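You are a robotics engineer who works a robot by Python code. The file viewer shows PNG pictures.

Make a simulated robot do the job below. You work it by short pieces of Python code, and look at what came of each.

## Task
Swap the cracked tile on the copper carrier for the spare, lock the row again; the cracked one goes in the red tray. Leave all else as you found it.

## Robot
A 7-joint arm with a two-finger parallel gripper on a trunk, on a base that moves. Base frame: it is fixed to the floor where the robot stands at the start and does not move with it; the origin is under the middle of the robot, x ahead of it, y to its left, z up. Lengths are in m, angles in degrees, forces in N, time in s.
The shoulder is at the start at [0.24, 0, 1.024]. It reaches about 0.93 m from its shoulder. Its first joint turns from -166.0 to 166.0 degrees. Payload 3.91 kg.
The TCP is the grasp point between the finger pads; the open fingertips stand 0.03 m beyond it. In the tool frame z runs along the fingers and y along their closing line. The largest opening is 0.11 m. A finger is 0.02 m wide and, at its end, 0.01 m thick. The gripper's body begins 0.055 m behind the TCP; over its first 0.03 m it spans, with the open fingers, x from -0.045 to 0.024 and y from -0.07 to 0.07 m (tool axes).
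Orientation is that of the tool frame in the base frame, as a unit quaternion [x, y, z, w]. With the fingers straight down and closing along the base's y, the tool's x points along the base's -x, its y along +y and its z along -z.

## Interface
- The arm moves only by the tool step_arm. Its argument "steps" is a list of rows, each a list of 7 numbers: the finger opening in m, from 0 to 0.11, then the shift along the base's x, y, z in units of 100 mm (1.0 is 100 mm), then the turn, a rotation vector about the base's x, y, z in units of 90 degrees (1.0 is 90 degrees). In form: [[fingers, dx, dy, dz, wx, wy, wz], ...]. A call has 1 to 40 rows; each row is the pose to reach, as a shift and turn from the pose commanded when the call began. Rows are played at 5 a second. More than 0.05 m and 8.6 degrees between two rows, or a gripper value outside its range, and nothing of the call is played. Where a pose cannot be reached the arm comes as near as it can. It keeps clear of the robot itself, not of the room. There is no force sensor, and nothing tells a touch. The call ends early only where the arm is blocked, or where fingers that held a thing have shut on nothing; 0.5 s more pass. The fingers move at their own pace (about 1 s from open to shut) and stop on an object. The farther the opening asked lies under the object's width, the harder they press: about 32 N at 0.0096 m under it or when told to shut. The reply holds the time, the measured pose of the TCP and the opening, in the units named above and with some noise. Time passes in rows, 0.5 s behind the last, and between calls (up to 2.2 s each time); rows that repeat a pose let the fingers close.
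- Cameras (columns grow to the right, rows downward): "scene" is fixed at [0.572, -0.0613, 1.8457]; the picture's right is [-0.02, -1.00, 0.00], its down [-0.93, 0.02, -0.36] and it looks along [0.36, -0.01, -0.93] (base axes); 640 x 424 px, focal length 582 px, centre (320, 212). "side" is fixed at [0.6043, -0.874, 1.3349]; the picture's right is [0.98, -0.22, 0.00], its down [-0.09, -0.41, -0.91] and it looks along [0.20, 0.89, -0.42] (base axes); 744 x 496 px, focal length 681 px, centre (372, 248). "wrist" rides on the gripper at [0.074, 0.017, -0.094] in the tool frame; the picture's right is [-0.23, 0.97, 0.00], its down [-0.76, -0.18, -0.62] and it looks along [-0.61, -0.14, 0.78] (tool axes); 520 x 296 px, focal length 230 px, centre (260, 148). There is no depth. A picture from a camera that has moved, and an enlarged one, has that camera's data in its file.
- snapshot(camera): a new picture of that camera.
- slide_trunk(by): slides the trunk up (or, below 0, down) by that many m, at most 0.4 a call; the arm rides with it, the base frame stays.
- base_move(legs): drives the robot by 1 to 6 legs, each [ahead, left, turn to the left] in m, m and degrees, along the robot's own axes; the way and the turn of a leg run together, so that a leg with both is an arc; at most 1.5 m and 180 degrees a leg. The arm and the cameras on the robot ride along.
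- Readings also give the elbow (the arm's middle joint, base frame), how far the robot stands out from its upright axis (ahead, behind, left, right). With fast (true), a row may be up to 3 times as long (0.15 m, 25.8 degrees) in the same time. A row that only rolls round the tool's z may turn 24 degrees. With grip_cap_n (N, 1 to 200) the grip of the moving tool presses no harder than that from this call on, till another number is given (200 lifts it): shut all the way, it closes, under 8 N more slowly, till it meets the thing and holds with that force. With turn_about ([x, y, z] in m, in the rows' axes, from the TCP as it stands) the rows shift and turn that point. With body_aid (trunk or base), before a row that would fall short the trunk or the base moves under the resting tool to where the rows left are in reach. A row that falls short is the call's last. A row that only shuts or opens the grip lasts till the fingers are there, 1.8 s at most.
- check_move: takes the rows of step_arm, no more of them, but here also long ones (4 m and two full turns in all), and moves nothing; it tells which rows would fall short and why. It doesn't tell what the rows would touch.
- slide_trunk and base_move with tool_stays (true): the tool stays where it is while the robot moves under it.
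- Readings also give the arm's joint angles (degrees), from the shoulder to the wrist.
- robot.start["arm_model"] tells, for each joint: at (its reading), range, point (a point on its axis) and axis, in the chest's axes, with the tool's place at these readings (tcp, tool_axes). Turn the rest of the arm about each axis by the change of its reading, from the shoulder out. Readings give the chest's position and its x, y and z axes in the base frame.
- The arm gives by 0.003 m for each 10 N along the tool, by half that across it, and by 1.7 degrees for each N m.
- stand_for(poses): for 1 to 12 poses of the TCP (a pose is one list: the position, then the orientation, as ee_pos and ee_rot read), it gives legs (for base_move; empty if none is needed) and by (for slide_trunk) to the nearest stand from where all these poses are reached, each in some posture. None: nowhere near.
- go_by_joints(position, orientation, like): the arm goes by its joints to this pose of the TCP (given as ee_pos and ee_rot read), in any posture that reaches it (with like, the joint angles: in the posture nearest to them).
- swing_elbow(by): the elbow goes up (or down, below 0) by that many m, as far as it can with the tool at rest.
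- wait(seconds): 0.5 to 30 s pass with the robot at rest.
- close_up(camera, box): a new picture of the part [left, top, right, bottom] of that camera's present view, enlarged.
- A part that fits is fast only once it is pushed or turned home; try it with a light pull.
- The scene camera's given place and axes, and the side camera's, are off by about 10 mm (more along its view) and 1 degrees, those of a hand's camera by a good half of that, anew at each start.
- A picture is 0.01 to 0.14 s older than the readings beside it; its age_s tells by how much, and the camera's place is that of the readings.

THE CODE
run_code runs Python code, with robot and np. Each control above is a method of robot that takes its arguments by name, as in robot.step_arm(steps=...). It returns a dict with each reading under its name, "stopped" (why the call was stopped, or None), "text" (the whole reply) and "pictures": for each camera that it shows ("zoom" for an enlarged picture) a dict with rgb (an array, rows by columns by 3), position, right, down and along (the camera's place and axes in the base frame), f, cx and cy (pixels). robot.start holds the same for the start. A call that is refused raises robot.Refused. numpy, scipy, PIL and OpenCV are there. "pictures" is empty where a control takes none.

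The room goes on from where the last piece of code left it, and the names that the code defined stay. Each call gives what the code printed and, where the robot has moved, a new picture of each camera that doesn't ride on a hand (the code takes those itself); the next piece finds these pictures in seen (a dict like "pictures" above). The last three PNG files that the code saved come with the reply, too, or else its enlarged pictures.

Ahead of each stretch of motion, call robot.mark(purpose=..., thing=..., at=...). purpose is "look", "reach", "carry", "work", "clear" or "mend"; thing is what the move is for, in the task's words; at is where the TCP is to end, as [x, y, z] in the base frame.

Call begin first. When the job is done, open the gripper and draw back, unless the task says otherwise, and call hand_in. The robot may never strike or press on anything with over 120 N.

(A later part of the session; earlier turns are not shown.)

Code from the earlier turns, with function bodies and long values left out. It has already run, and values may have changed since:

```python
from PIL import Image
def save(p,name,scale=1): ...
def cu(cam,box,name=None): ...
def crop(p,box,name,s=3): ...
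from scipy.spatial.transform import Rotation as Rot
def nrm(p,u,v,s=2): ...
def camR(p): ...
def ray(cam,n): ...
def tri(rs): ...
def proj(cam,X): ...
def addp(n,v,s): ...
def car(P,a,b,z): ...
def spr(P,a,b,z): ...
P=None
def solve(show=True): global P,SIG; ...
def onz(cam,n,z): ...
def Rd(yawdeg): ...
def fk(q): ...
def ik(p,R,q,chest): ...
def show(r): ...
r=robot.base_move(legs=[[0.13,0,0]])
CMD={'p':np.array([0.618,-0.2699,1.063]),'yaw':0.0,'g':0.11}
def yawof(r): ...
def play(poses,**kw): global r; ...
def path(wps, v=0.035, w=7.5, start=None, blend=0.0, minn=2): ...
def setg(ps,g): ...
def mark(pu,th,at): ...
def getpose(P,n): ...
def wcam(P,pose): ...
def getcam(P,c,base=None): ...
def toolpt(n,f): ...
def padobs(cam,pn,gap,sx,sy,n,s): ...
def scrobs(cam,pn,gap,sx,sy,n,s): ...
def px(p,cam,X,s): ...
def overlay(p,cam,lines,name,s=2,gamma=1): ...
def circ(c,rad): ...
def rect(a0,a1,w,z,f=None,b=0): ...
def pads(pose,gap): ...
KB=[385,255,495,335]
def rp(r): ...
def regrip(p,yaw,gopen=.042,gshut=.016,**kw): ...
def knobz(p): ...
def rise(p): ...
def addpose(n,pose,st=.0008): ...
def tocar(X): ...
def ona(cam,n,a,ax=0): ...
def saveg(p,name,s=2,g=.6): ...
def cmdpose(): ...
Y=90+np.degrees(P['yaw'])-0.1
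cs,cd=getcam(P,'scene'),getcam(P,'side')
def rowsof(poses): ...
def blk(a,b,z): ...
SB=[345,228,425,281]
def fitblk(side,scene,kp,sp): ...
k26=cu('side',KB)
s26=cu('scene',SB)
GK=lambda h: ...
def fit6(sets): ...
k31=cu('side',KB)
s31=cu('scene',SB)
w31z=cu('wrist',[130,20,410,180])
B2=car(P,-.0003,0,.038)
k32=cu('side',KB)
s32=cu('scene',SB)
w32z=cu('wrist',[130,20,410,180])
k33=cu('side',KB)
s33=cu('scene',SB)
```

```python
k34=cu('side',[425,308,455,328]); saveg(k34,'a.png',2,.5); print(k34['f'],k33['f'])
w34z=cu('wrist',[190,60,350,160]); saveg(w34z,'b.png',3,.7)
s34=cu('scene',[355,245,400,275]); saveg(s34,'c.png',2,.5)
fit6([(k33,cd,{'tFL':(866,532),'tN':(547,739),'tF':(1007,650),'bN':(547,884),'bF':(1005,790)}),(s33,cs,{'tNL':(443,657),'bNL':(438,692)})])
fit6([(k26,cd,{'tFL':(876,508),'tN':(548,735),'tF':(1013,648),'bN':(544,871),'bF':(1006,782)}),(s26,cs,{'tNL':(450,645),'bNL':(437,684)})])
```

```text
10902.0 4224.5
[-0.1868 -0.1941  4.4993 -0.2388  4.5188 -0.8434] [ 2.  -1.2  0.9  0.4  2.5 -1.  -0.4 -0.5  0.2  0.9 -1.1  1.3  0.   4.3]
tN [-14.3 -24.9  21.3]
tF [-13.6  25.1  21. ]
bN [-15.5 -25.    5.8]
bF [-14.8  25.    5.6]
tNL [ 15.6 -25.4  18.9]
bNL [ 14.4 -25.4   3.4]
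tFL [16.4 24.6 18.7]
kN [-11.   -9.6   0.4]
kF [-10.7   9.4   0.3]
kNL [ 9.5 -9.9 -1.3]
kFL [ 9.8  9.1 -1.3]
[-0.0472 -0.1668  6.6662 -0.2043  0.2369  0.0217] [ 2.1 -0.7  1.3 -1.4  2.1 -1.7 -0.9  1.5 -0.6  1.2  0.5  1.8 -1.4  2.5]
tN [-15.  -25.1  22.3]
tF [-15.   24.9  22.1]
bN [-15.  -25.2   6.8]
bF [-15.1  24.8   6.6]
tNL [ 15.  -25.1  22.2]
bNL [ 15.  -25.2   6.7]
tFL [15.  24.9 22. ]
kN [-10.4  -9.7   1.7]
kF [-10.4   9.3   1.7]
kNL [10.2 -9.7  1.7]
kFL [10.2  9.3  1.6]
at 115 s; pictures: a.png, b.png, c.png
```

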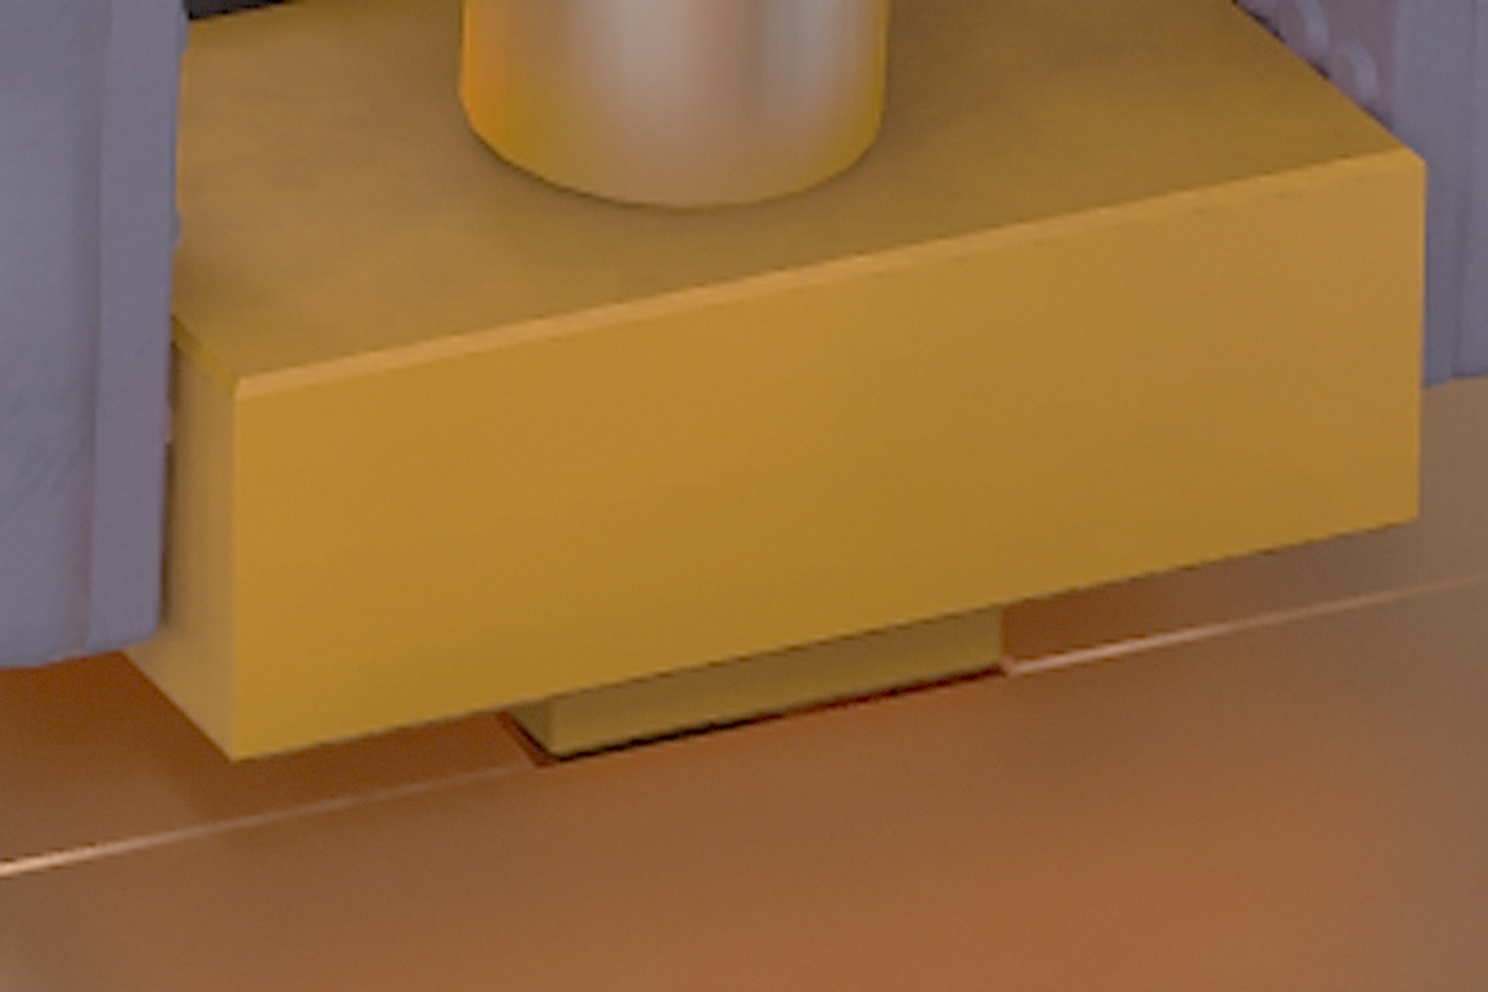

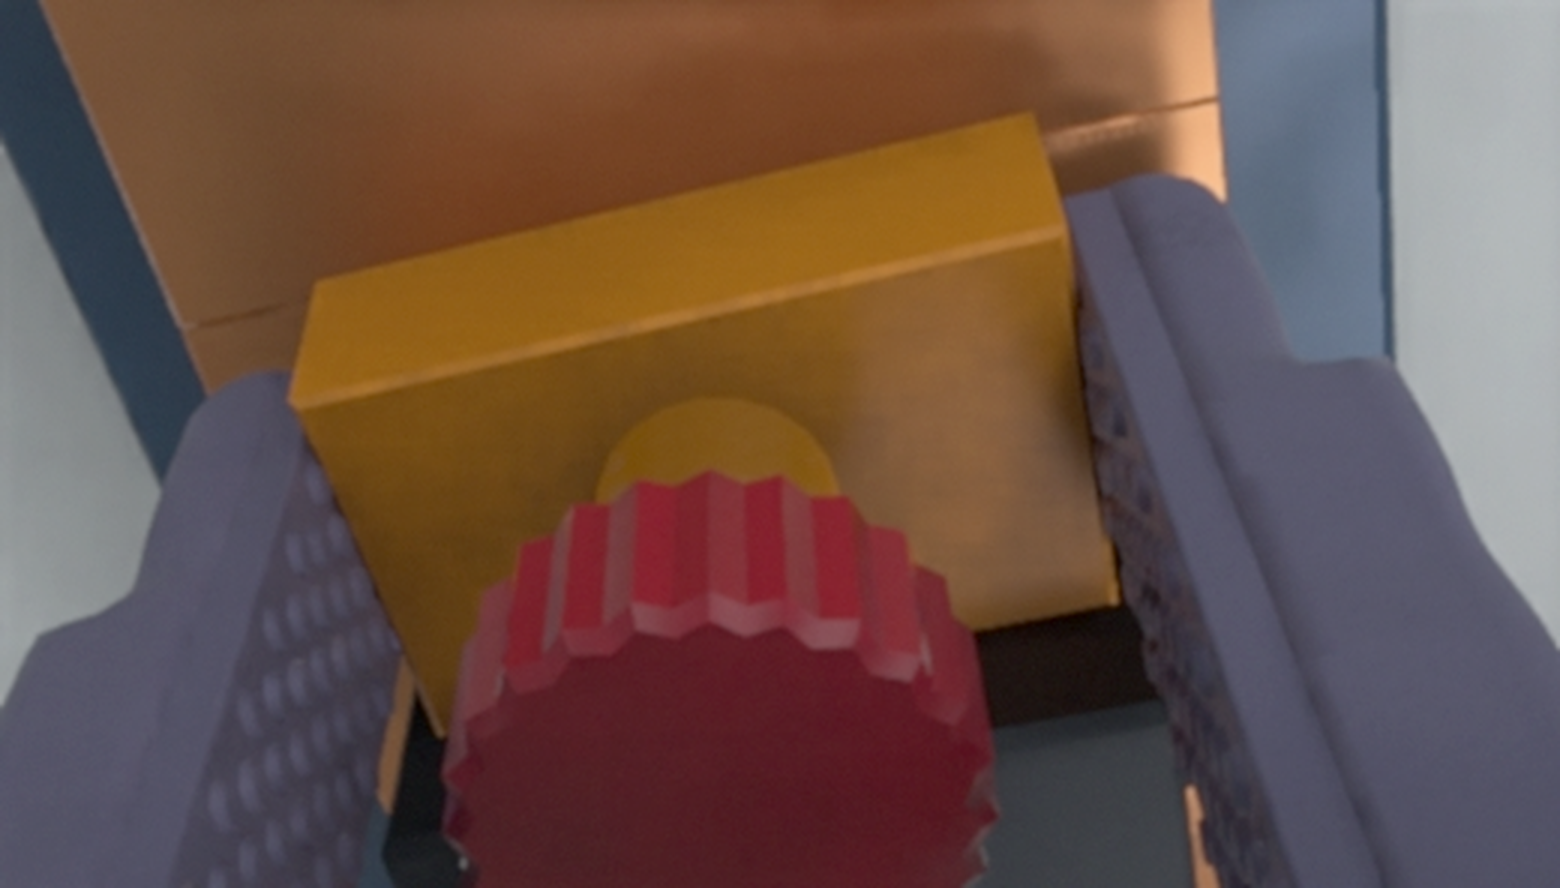

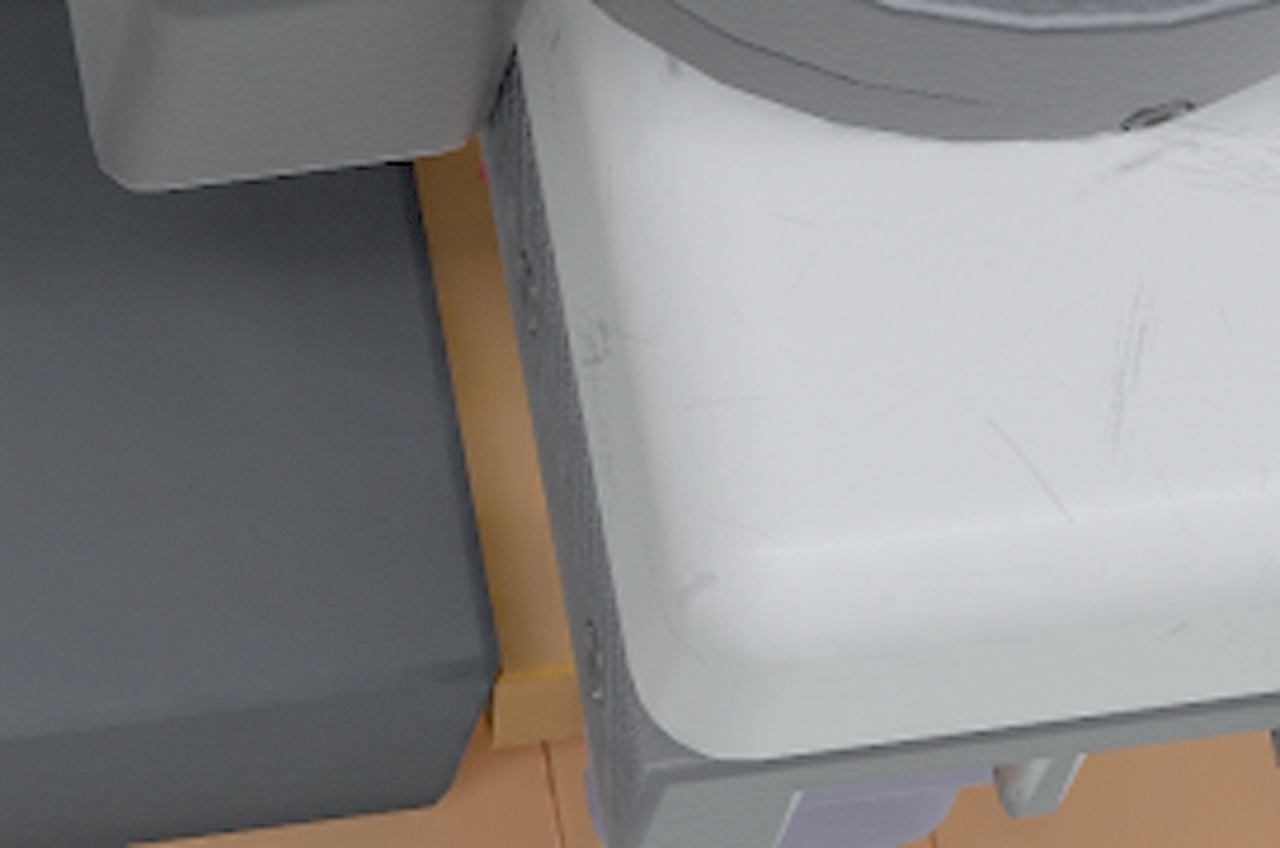

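```python
CMD['tilt']=0.0
bhat=car(P,0,1,0)-car(P,0,0,0)
def Rfull(y,t): return Rot.from_rotvec(bhat*np.radians(t))*Rd(y)
def playt(poses,**kw):
    global r
    p0=CMD['p'].copy(); R0=Rfull(CMD['yaw'],CMD['tilt']); rows=[]
    for p,y,t,g in poses:
        rows.append([float(g)]+[float(v) for v in (np.asarray(p)-p0)*10]+[float(v) for v in np.degrees((Rfull(y,t)*R0.inv()).as_rotvec())/90])
    r=robot.step_arm(steps=rows,**kw)
    CMD.update(p=np.array(poses[-1][0],float),yaw=poses[-1][1],tilt=poses[-1][2],g=poses[-1][3])
    print('rows',len(rows),'stopped',r['stopped'],'t',r['time'],'pos',r['ee_pos'],'err mm',((np.array(r['ee_pos'])-CMD['p'])*1000).round(1),'yaw/tilt',yawof(r),'gap',r['finger_gap'])
mark('mend','level the orange lock block over its pocket',car(P,-.0026,0,.039))
playt([(car(P,-.0002,.0001,.038),Y,0,.036),(car(P,-.001,.0001,.0386),Y,1.5,.036),(car(P,-.0018,.0001,.0389),Y,3,.036),(car(P,-.0026,.0001,.039),Y,4.5,.036)],grip_cap_n=200)
k35=cu('side',KB); overlay(k35,cd,blk(0,0,.0055),'a.png',2,.7); print(rise(k35))
s35=cu('scene',SB); overlay(s35,cs,blk(0,0,.0055),'c.png',2,.7)
```

```text
rows 4 stopped None t 116.2 pos [0.8472, -0.1835, 0.9292] err mm [0.3 1.3 0.6] yaw/tilt (np.float64(97.78598298623382), array([-0.7063,  4.415 ])) gap 0.0492
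[5.2545 5.7755]
at 116 s; pictures: scene, side, a.png, c.png
```

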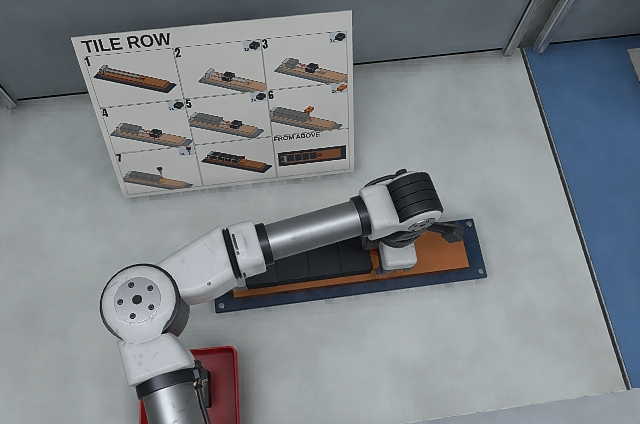

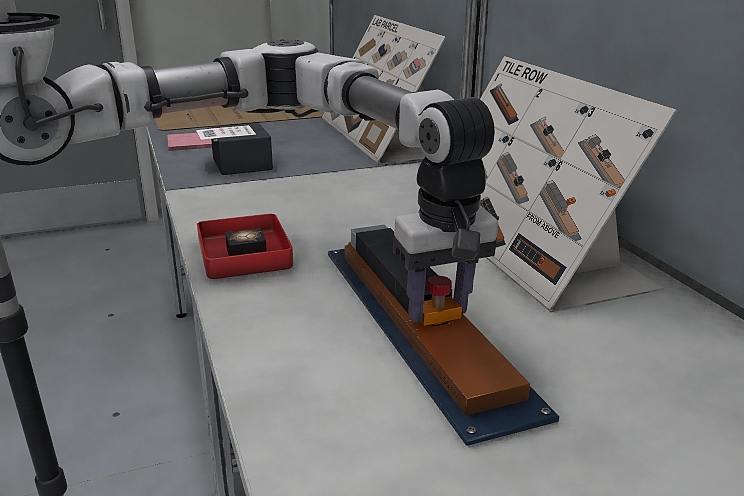

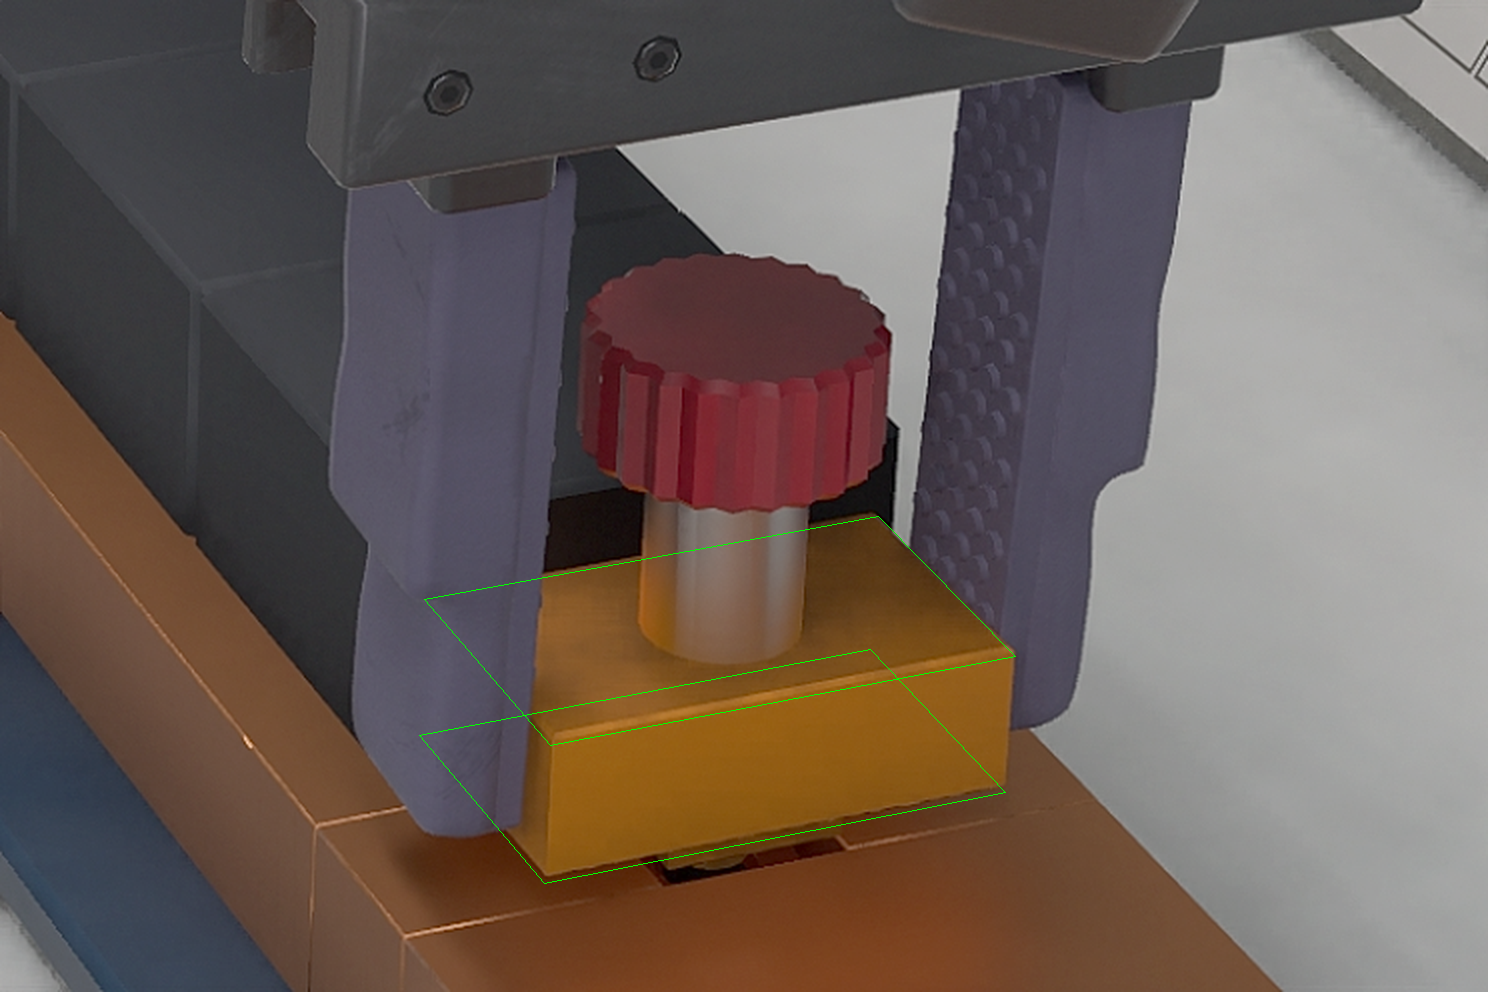

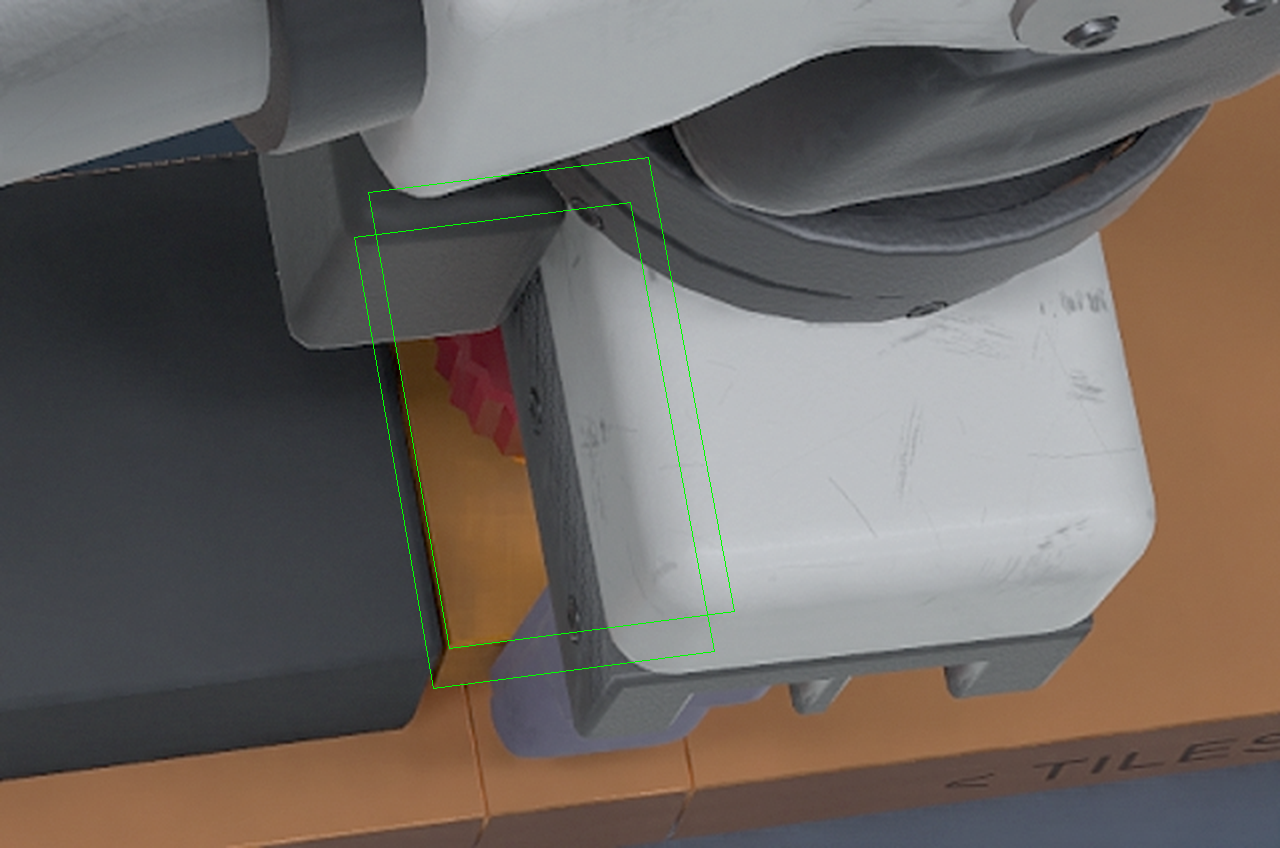

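```python
BS=car(P,-.0026,.0001,.0324)
mark('mend','reseat the orange lock block in its pocket',BS)
playt([(car(P,-.0026,.0001,.0372),Y,4.5,.036),(car(P,-.0026,.0001,.0346),Y,4.5,.036),(BS,Y,4.5,.036)])
k36=cu('side',KB); overlay(k36,cd,blk(0,0,0),'a.png',2,.7); print(rise(k36))
```

```text
rows 3 stopped None t 117.0 pos [0.8478, -0.1838, 0.9245] err mm [0.9 1.  2.5] yaw/tilt (np.float64(97.79230759388851), array([-0.5448,  4.426 ])) gap 0.0492
[4.0794 4.8   ]
at 117 s; pictures: scene, side, a.png
```

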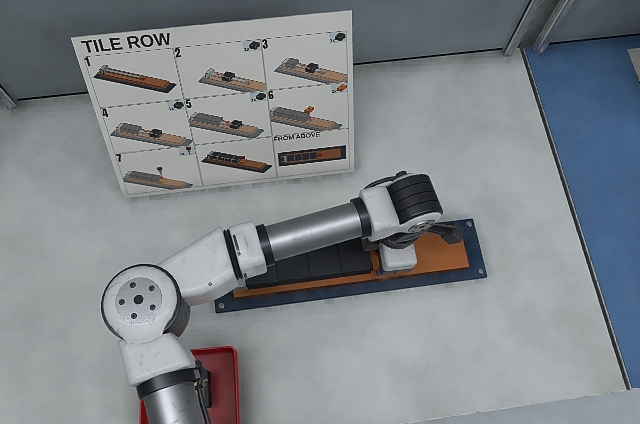

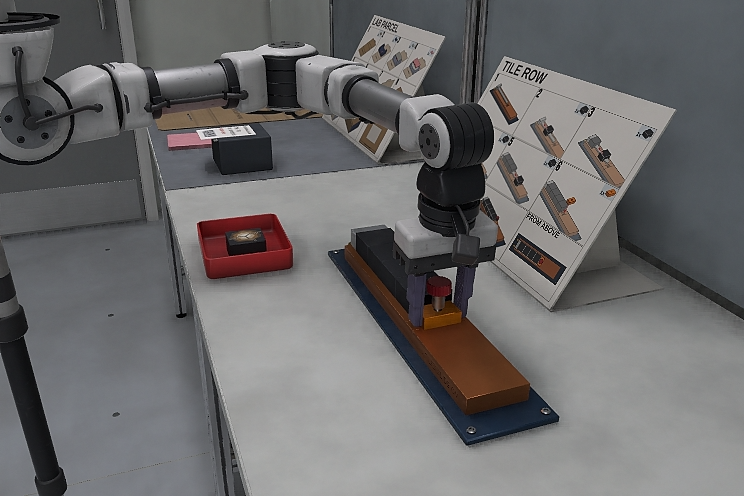

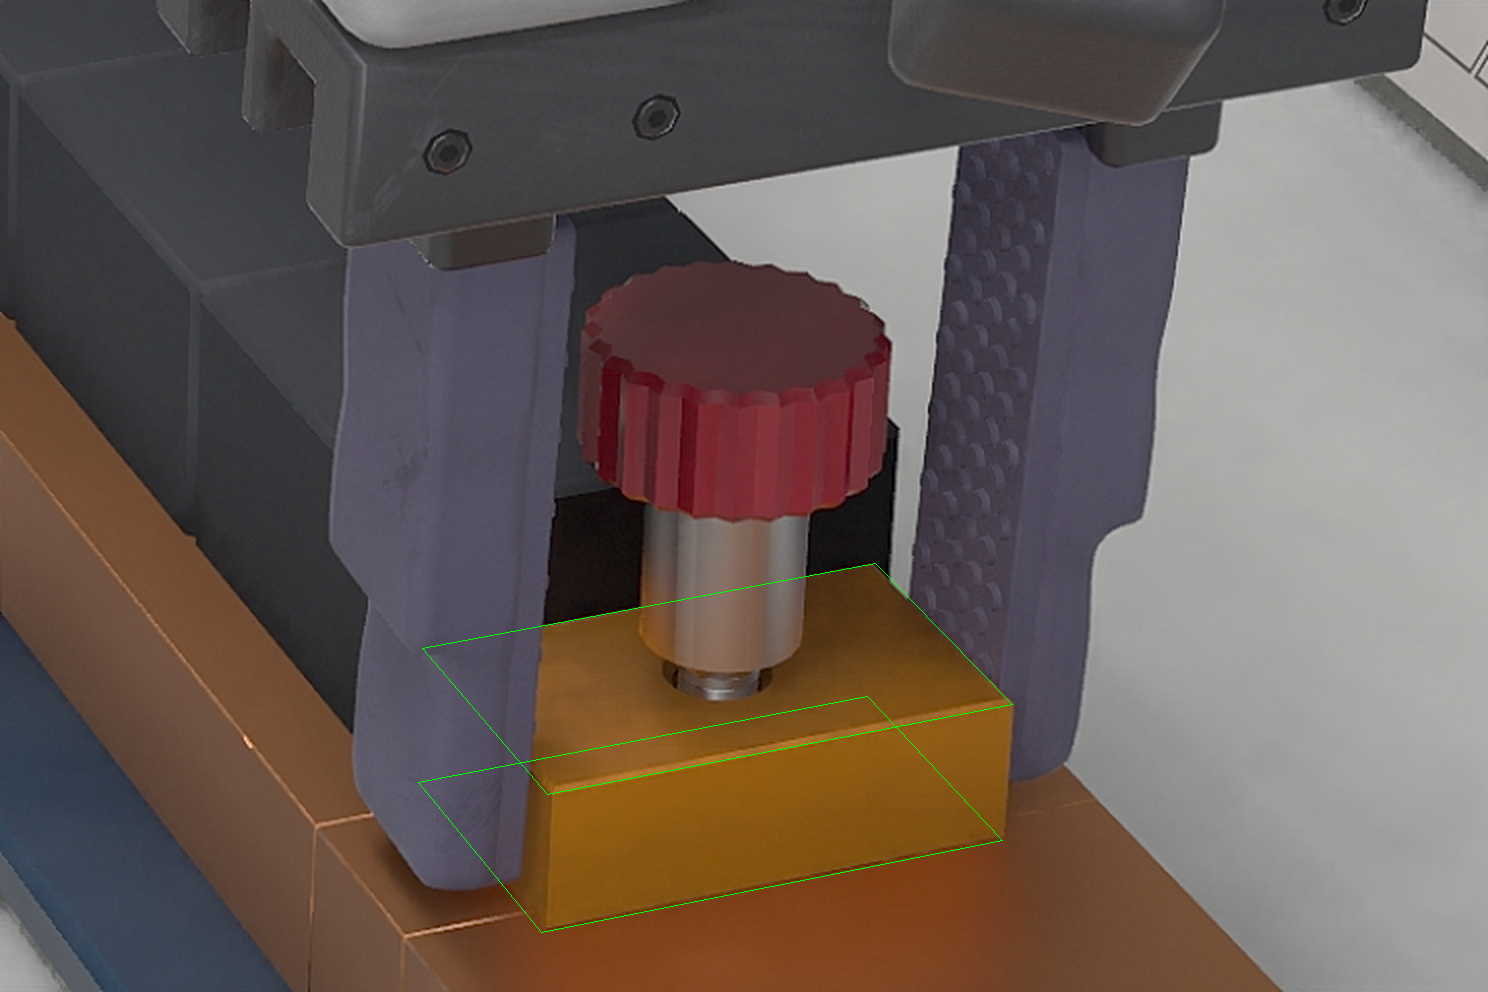

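```python
mark('clear','orange lock block',BS)
playt([(BS,Y,4.5,.072)])
assert r['finger_gap']>.068
mark('reach','red thumb screw',GK(.005))
playt([(car(P,-.0026,0,.040),Y,4,.072),(car(P,-.0018,0,.055),Y,2.2,.072),(car(P,-.0004,0,.067),Y+2,.3,.072),(GK(.005),Y+10,0,.06),(GK(.005),Y+32,0,.046),(GK(.005),Y+54,0,.046),(GK(.005),Y+66,0,.046)])
k37=cu('side',KB); overlay(k37,cd,blk(0,0,0),'a.png',2,.7); print(rise(k37))
```

```text
rows 1 stopped None t 117.8 pos [0.8459, -0.1843, 0.9227] err mm [-1.   0.5  0.7] yaw/tilt (np.float64(97.79230759388851), array([-0.5448,  4.426 ])) gap 0.072
rows 7 stopped None t 119.7 pos [0.8477, -0.1829, 0.9599] err mm [ 1.3 -0.7  0.1] yaw/tilt (np.float64(163.9017664654508), array([-0.1295, -0.0974])) gap 0.0463
Traceback (most recent call last):
  File "code53", line 7, in <module>
    k37=cu('side',KB); overlay(k37,cd,blk(0,0,0),'a.png',2,.7); print(rise(k37))
                                                                      ~~~~^^^^^
  File "code20", line 7, in rise
    def rise(p): return (np.array(knobz(k0))-knobz(p))/ppm
                                             ~~~~~^^^
  File "code20", line 5, in knobz
    return np.mean([y.min() for y in ys]),np.mean([y.max() for y in ys])
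                    ~~~~~^^
ValueError: zero-size array to reduction operation minimum which has no identity
at 120 s; pictures: scene, side, a.png
```

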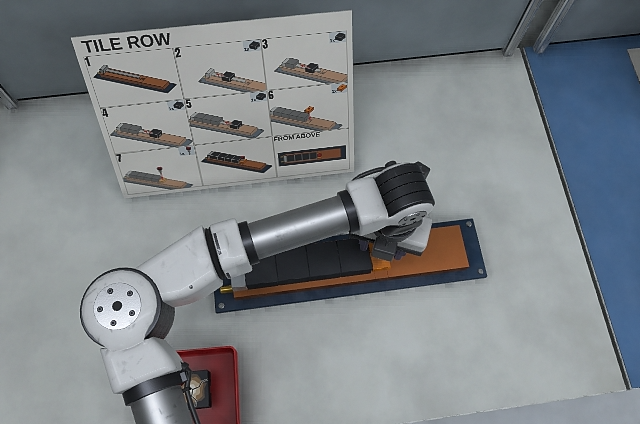

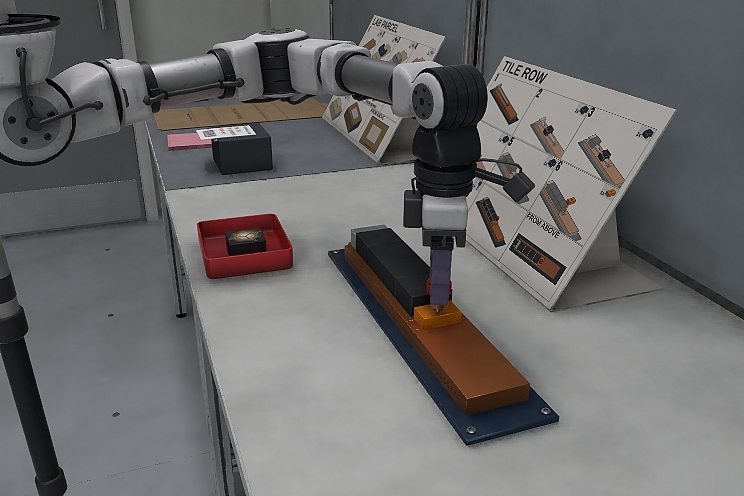

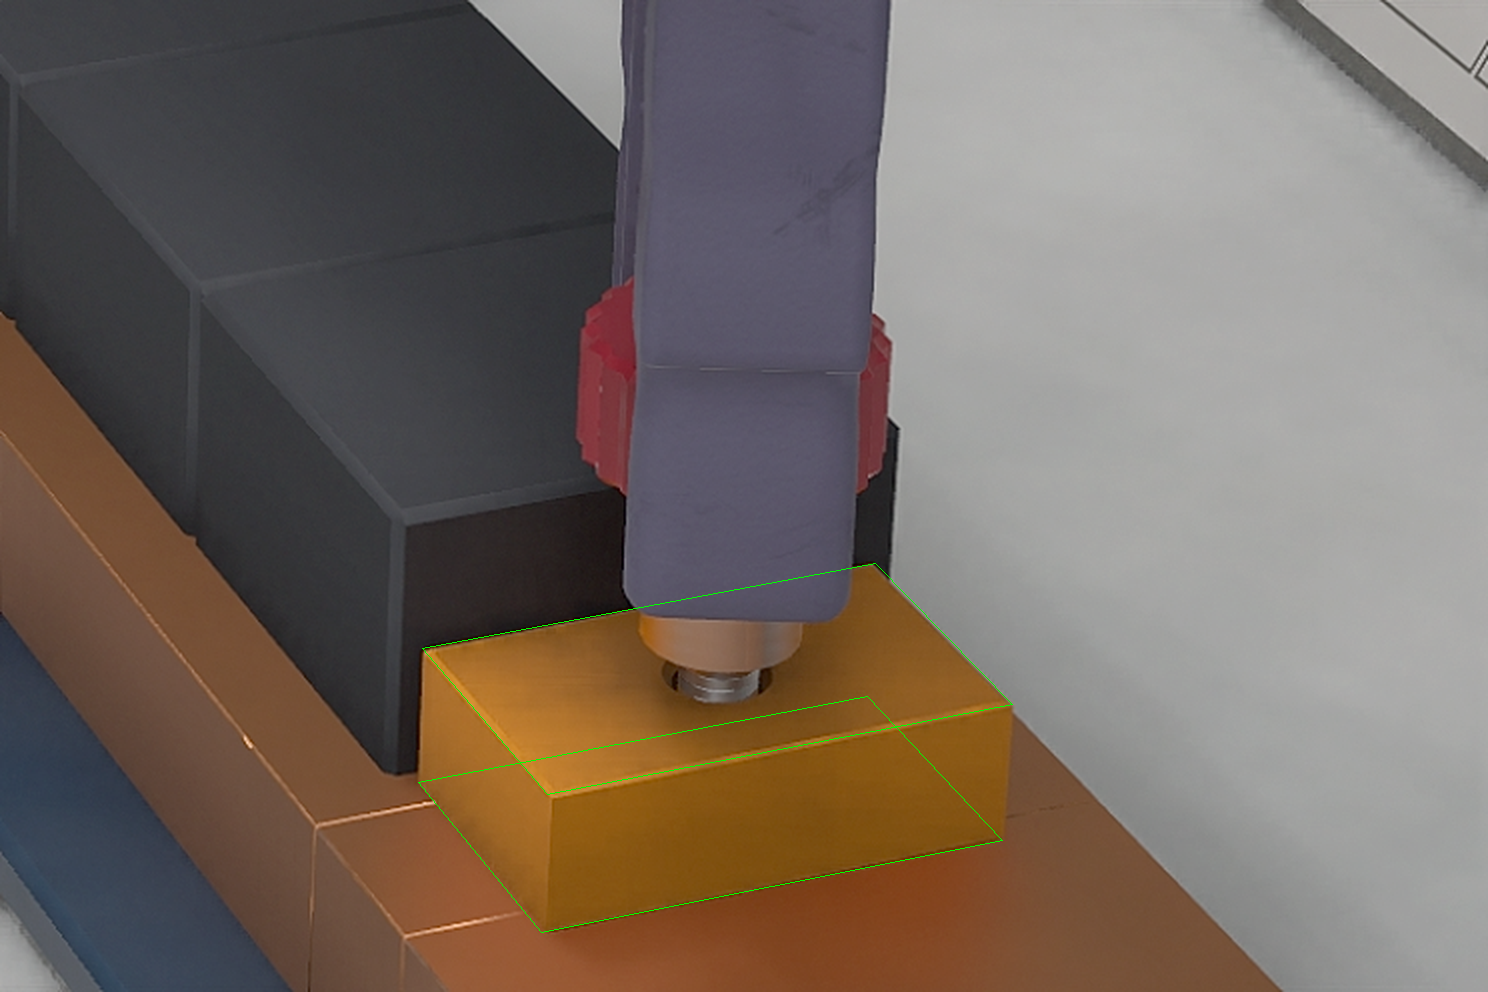

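```python
mark('work','screw the red thumb screw in',GK(0))
play([(GK(.005),CMD['yaw'],.016)])
assert r['finger_gap']<.031
play(path([(GK(.0035),-59,.016)],w=22))
k38=cu('side',KB); save(k38,'a.png',2); print(rise(k38))
```

```text
rows 1 stopped None t 120.4 pos [0.8476, -0.1827, 0.9599] err mm [ 1.2 -0.5  0.1] yaw/tilt (np.float64(163.56159770711545), array([-0.0164, -0.1134])) gap 0.0279 q [-30.0, 93.5, 87.2, 101.8, 86.0, 92.0, -55.6]
rows 12 stopped None t 123.2 pos [0.8474, -0.182, 0.9602] err mm [1.  0.2 1.9] yaw/tilt (np.float64(-59.17715644465634), array([ 0.043 , -0.1562])) gap 0.0279 q [-29.8, 90.3, 85.1, 101.8, 88.8, 94.7, 167.1]
[4.0683 4.3011]
at 123 s; pictures: scene, side, a.png
```

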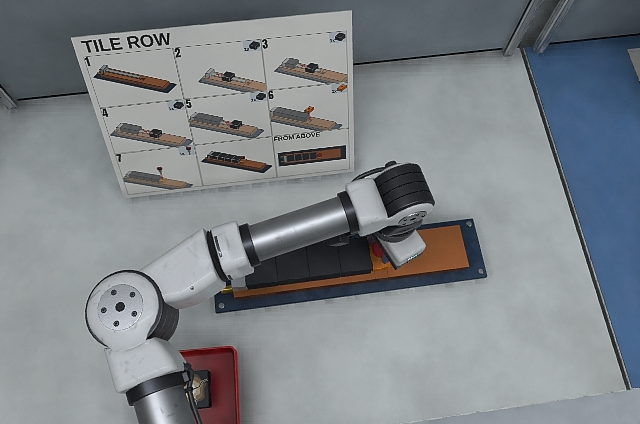

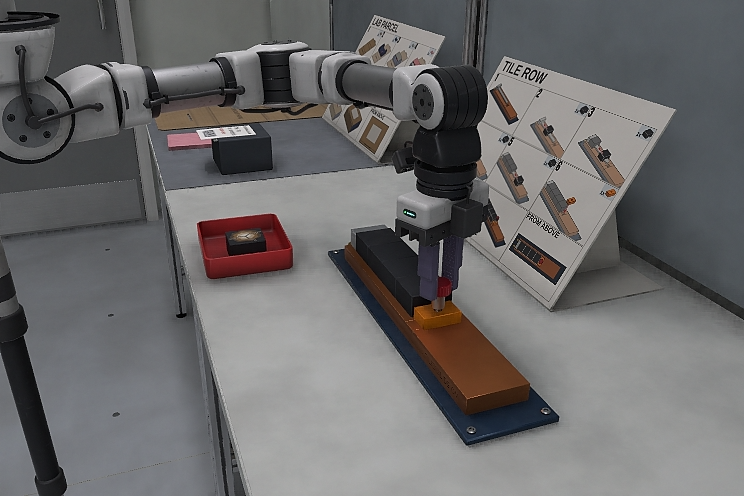

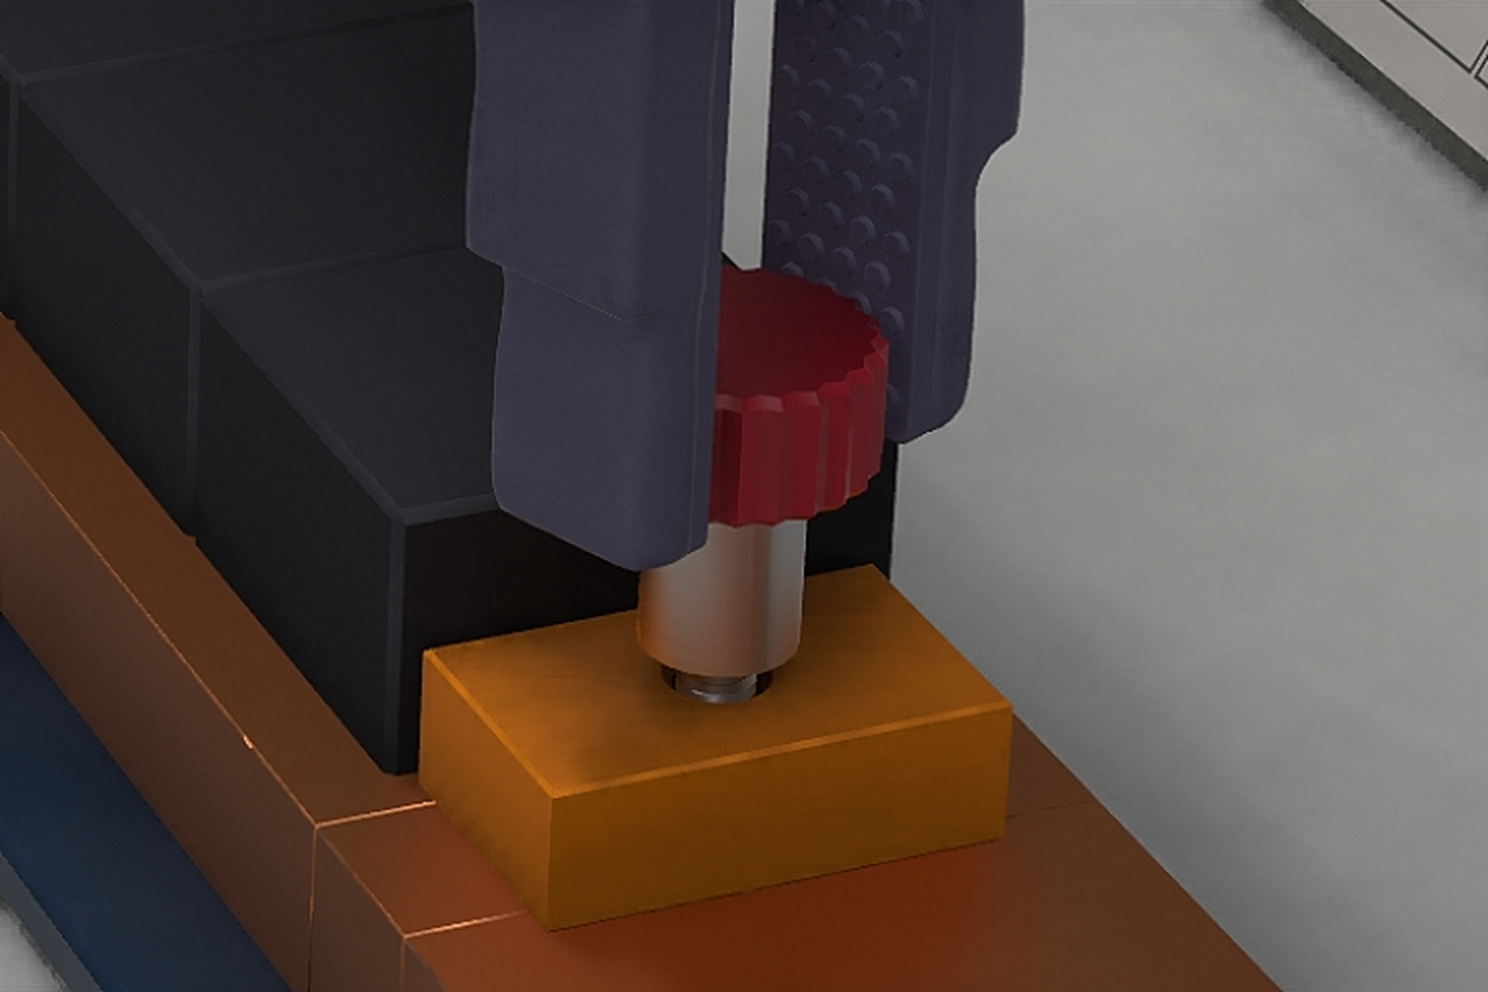

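```python
def stroke(h,to=-59,frm=276):
    play([(CMD['p'].copy(),CMD['yaw'],.044)])
    assert r['finger_gap']>.036
    play(setg(path([(GK(h),frm,.044)],w=23.5),.044)+[(GK(h),frm,.016)])
    assert r['finger_gap']<.031
    play(path([(GK(h-.00125*(frm-to)/360-.0004),to,.016)],w=23))
h=.0042
mark('work','screw the red thumb screw in',GK(0))
for i in range(3):
    stroke(h)
    kk=cu('side',KB); hh=rise(kk); print('rise',hh)
    assert hh.mean()/1000<h-.0008
    h=hh.mean()/1000
save(kk,'a.png',2)
```

```text
rows 1 stopped None t 124.0 pos [0.8471, -0.1825, 0.9593] err mm [ 0.7 -0.3  1. ] yaw/tilt (np.float64(-59.177411733562344), array([ 0.1992, -0.1131])) gap 0.044 q [-29.8, 90.2, 85.2, 101.8, 88.9, 94.6, 167.1]
rows 17 stopped None t 128.3 pos [0.8479, -0.1822, 0.9597] err mm [1.5 0.  0.7] yaw/tilt (np.float64(-83.83798189808773), array([0.2384, 0.094 ])) gap 0.0283 q [-30.2, 96.6, 89.8, 101.9, 83.7, 88.8, -167.8]
rows 17 stopped None t 132.1 pos [0.8468, -0.1818, 0.9588] err mm [0.4 0.4 1.4] yaw/tilt (np.float64(-58.82169859462911), array([0.1561, 0.0436])) gap 0.0283 q [-29.9, 91.4, 85.2, 101.8, 87.8, 94.4, 166.8]
rise [2.9709 3.1261]
rows 1 stopped None t 132.8 pos [0.8469, -0.182, 0.9578] err mm [0.5 0.2 0.4] yaw/tilt (np.float64(-59.077623408008876), array([0.1562, 0.0432])) gap 0.0442 q [-29.9, 91.3, 85.3, 101.8, 87.9, 94.3, 166.9]
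rows 17 stopped None t 137.1 pos [0.8471, -0.1827, 0.9575] err mm [ 0.7 -0.5 -0.3] yaw/tilt (np.float64(-84.00021056320792), array([ 0.1703, -0.1534])) gap 0.0282 q [-30.2, 95.7, 89.3, 101.9, 84.4, 89.3, -167.8]
rows 17 stopped None t 140.9 pos [0.8469, -0.1817, 0.9577] err mm [0.5 0.5 1.4] yaw/tilt (np.float64(-59.077564519116194), array([0., 0.])) gap 0.0282 q [-29.9, 90.1, 85.4, 102.0, 89.1, 94.3, 166.9]
rise [1.7847 1.8845]
rows 1 stopped None t 141.6 pos [0.8467, -0.1817, 0.9577] err mm [0.3 0.5 1.4] yaw/tilt (np.float64(-59.07761367362066), array([ 0.0997, -0.0565])) gap 0.0438 q [-29.9, 90.1, 85.5, 102.0, 89.1, 94.3, 167.0]
rows 17 stopped None t 145.9 pos [0.8469, -0.1815, 0.9573] err mm [0.5 0.7 0.7] yaw/tilt (np.float64(-83.99992554243337), array([0.0767, 0.0852])) gap 0.0287 q [-30.0, 94.3, 88.9, 101.8, 85.6, 90.3, -167.9]
rows 17 stopped None t 149.7 pos [0.8462, -0.181, 0.9563] err mm [-0.2  1.2  1.2] yaw/tilt (np.float64(-58.821579912636516), array([-0.0436,  0.1561])) gap 0.0287 q [-29.9, 89.9, 86.0, 101.9, 89.2, 94.1, 166.8]
rise [0.643  0.7981]
at 150 s; pictures: scene, side, a.png
```

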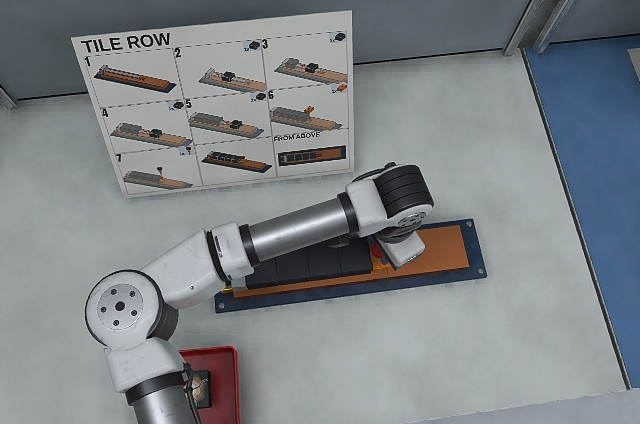

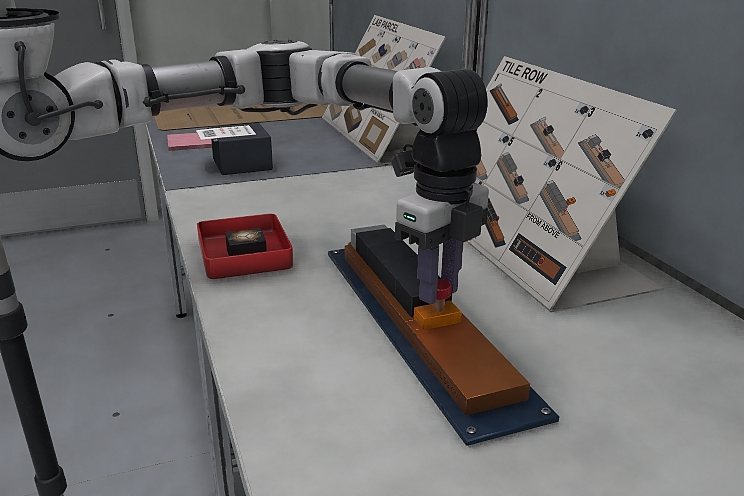

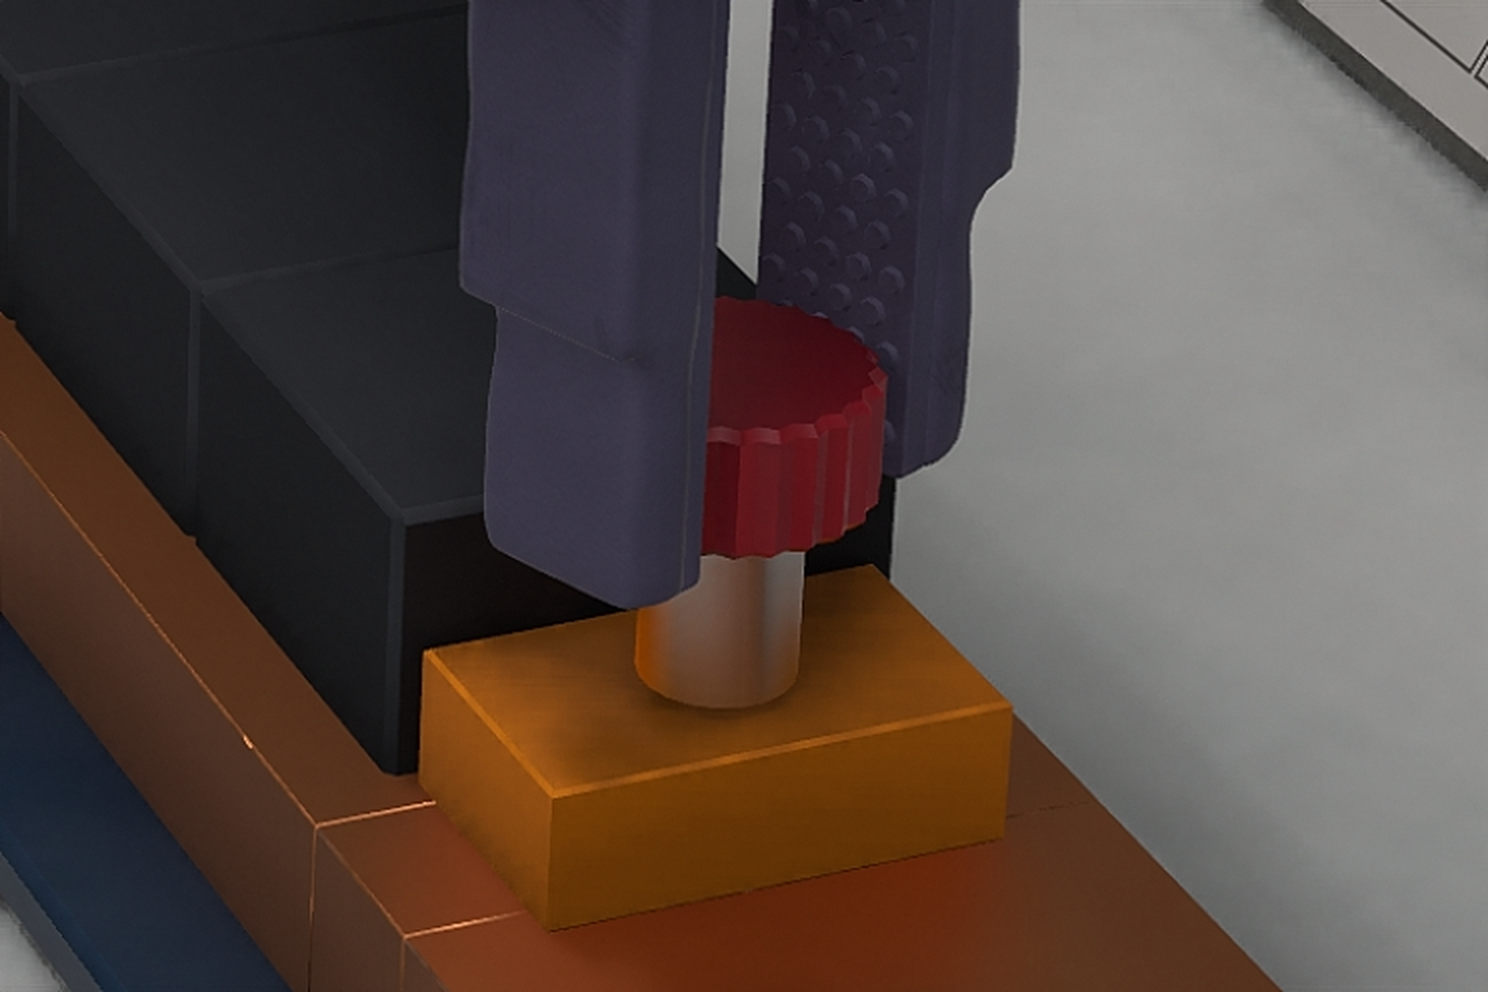

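```python
mark('work','tighten the red thumb screw',GK(0))
play([(CMD['p'].copy(),CMD['yaw'],.044)]); assert r['finger_gap']>.036
play(setg(path([(GK(h),276,.044)],w=23.5),.044)+[(GK(h),276,.016)]); assert r['finger_gap']<.031
WB=[215,75,315,145]
wa=cu('wrist',WB)
ps=path([(GK(0),90,.016)],w=23)+[(GK(-.0001),80,.016),(GK(-.0001),71,.016),(GK(-.0002),63,.016),(GK(-.0002),56,.016)]
play(ps)
kk=cu('side',KB); print(rise(kk)); save(kk,'a.png',2)
wb=cu('wrist',WB)
Image.fromarray(np.hstack([wa['rgb'],wb['rgb']])).resize((1560,444),Image.LANCZOS).save('b.png')
```

```text
rows 1 stopped None t 150.4 pos [0.8463, -0.181, 0.9563] err mm [-0.1  1.2  1.2] yaw/tilt (np.float64(-58.921427221579975), array([0., 0.])) gap 0.0436 q [-29.9, 89.9, 86.0, 101.9, 89.2, 94.1, 166.8]
rows 17 stopped None t 154.7 pos [0.8463, -0.1814, 0.9565] err mm [-0.1  0.8  1. ] yaw/tilt (np.float64(-83.67635546506851), array([-0.0854,  0.0764])) gap 0.0286 q [-30.0, 94.2, 89.0, 101.9, 85.7, 90.1, -168.2]
rows 14 stopped None t 157.9 pos [0.8473, -0.181, 0.9552] err mm [0.9 1.2 0.6] yaw/tilt (np.float64(56.10445837441187), array([-0.0539,  0.1012])) gap 0.0286 q [-29.9, 89.9, 86.4, 101.8, 89.3, 93.6, 51.9]
[-0.0776  0.    ]
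at 158 s; pictures: scene, side, a.png, b.png
```

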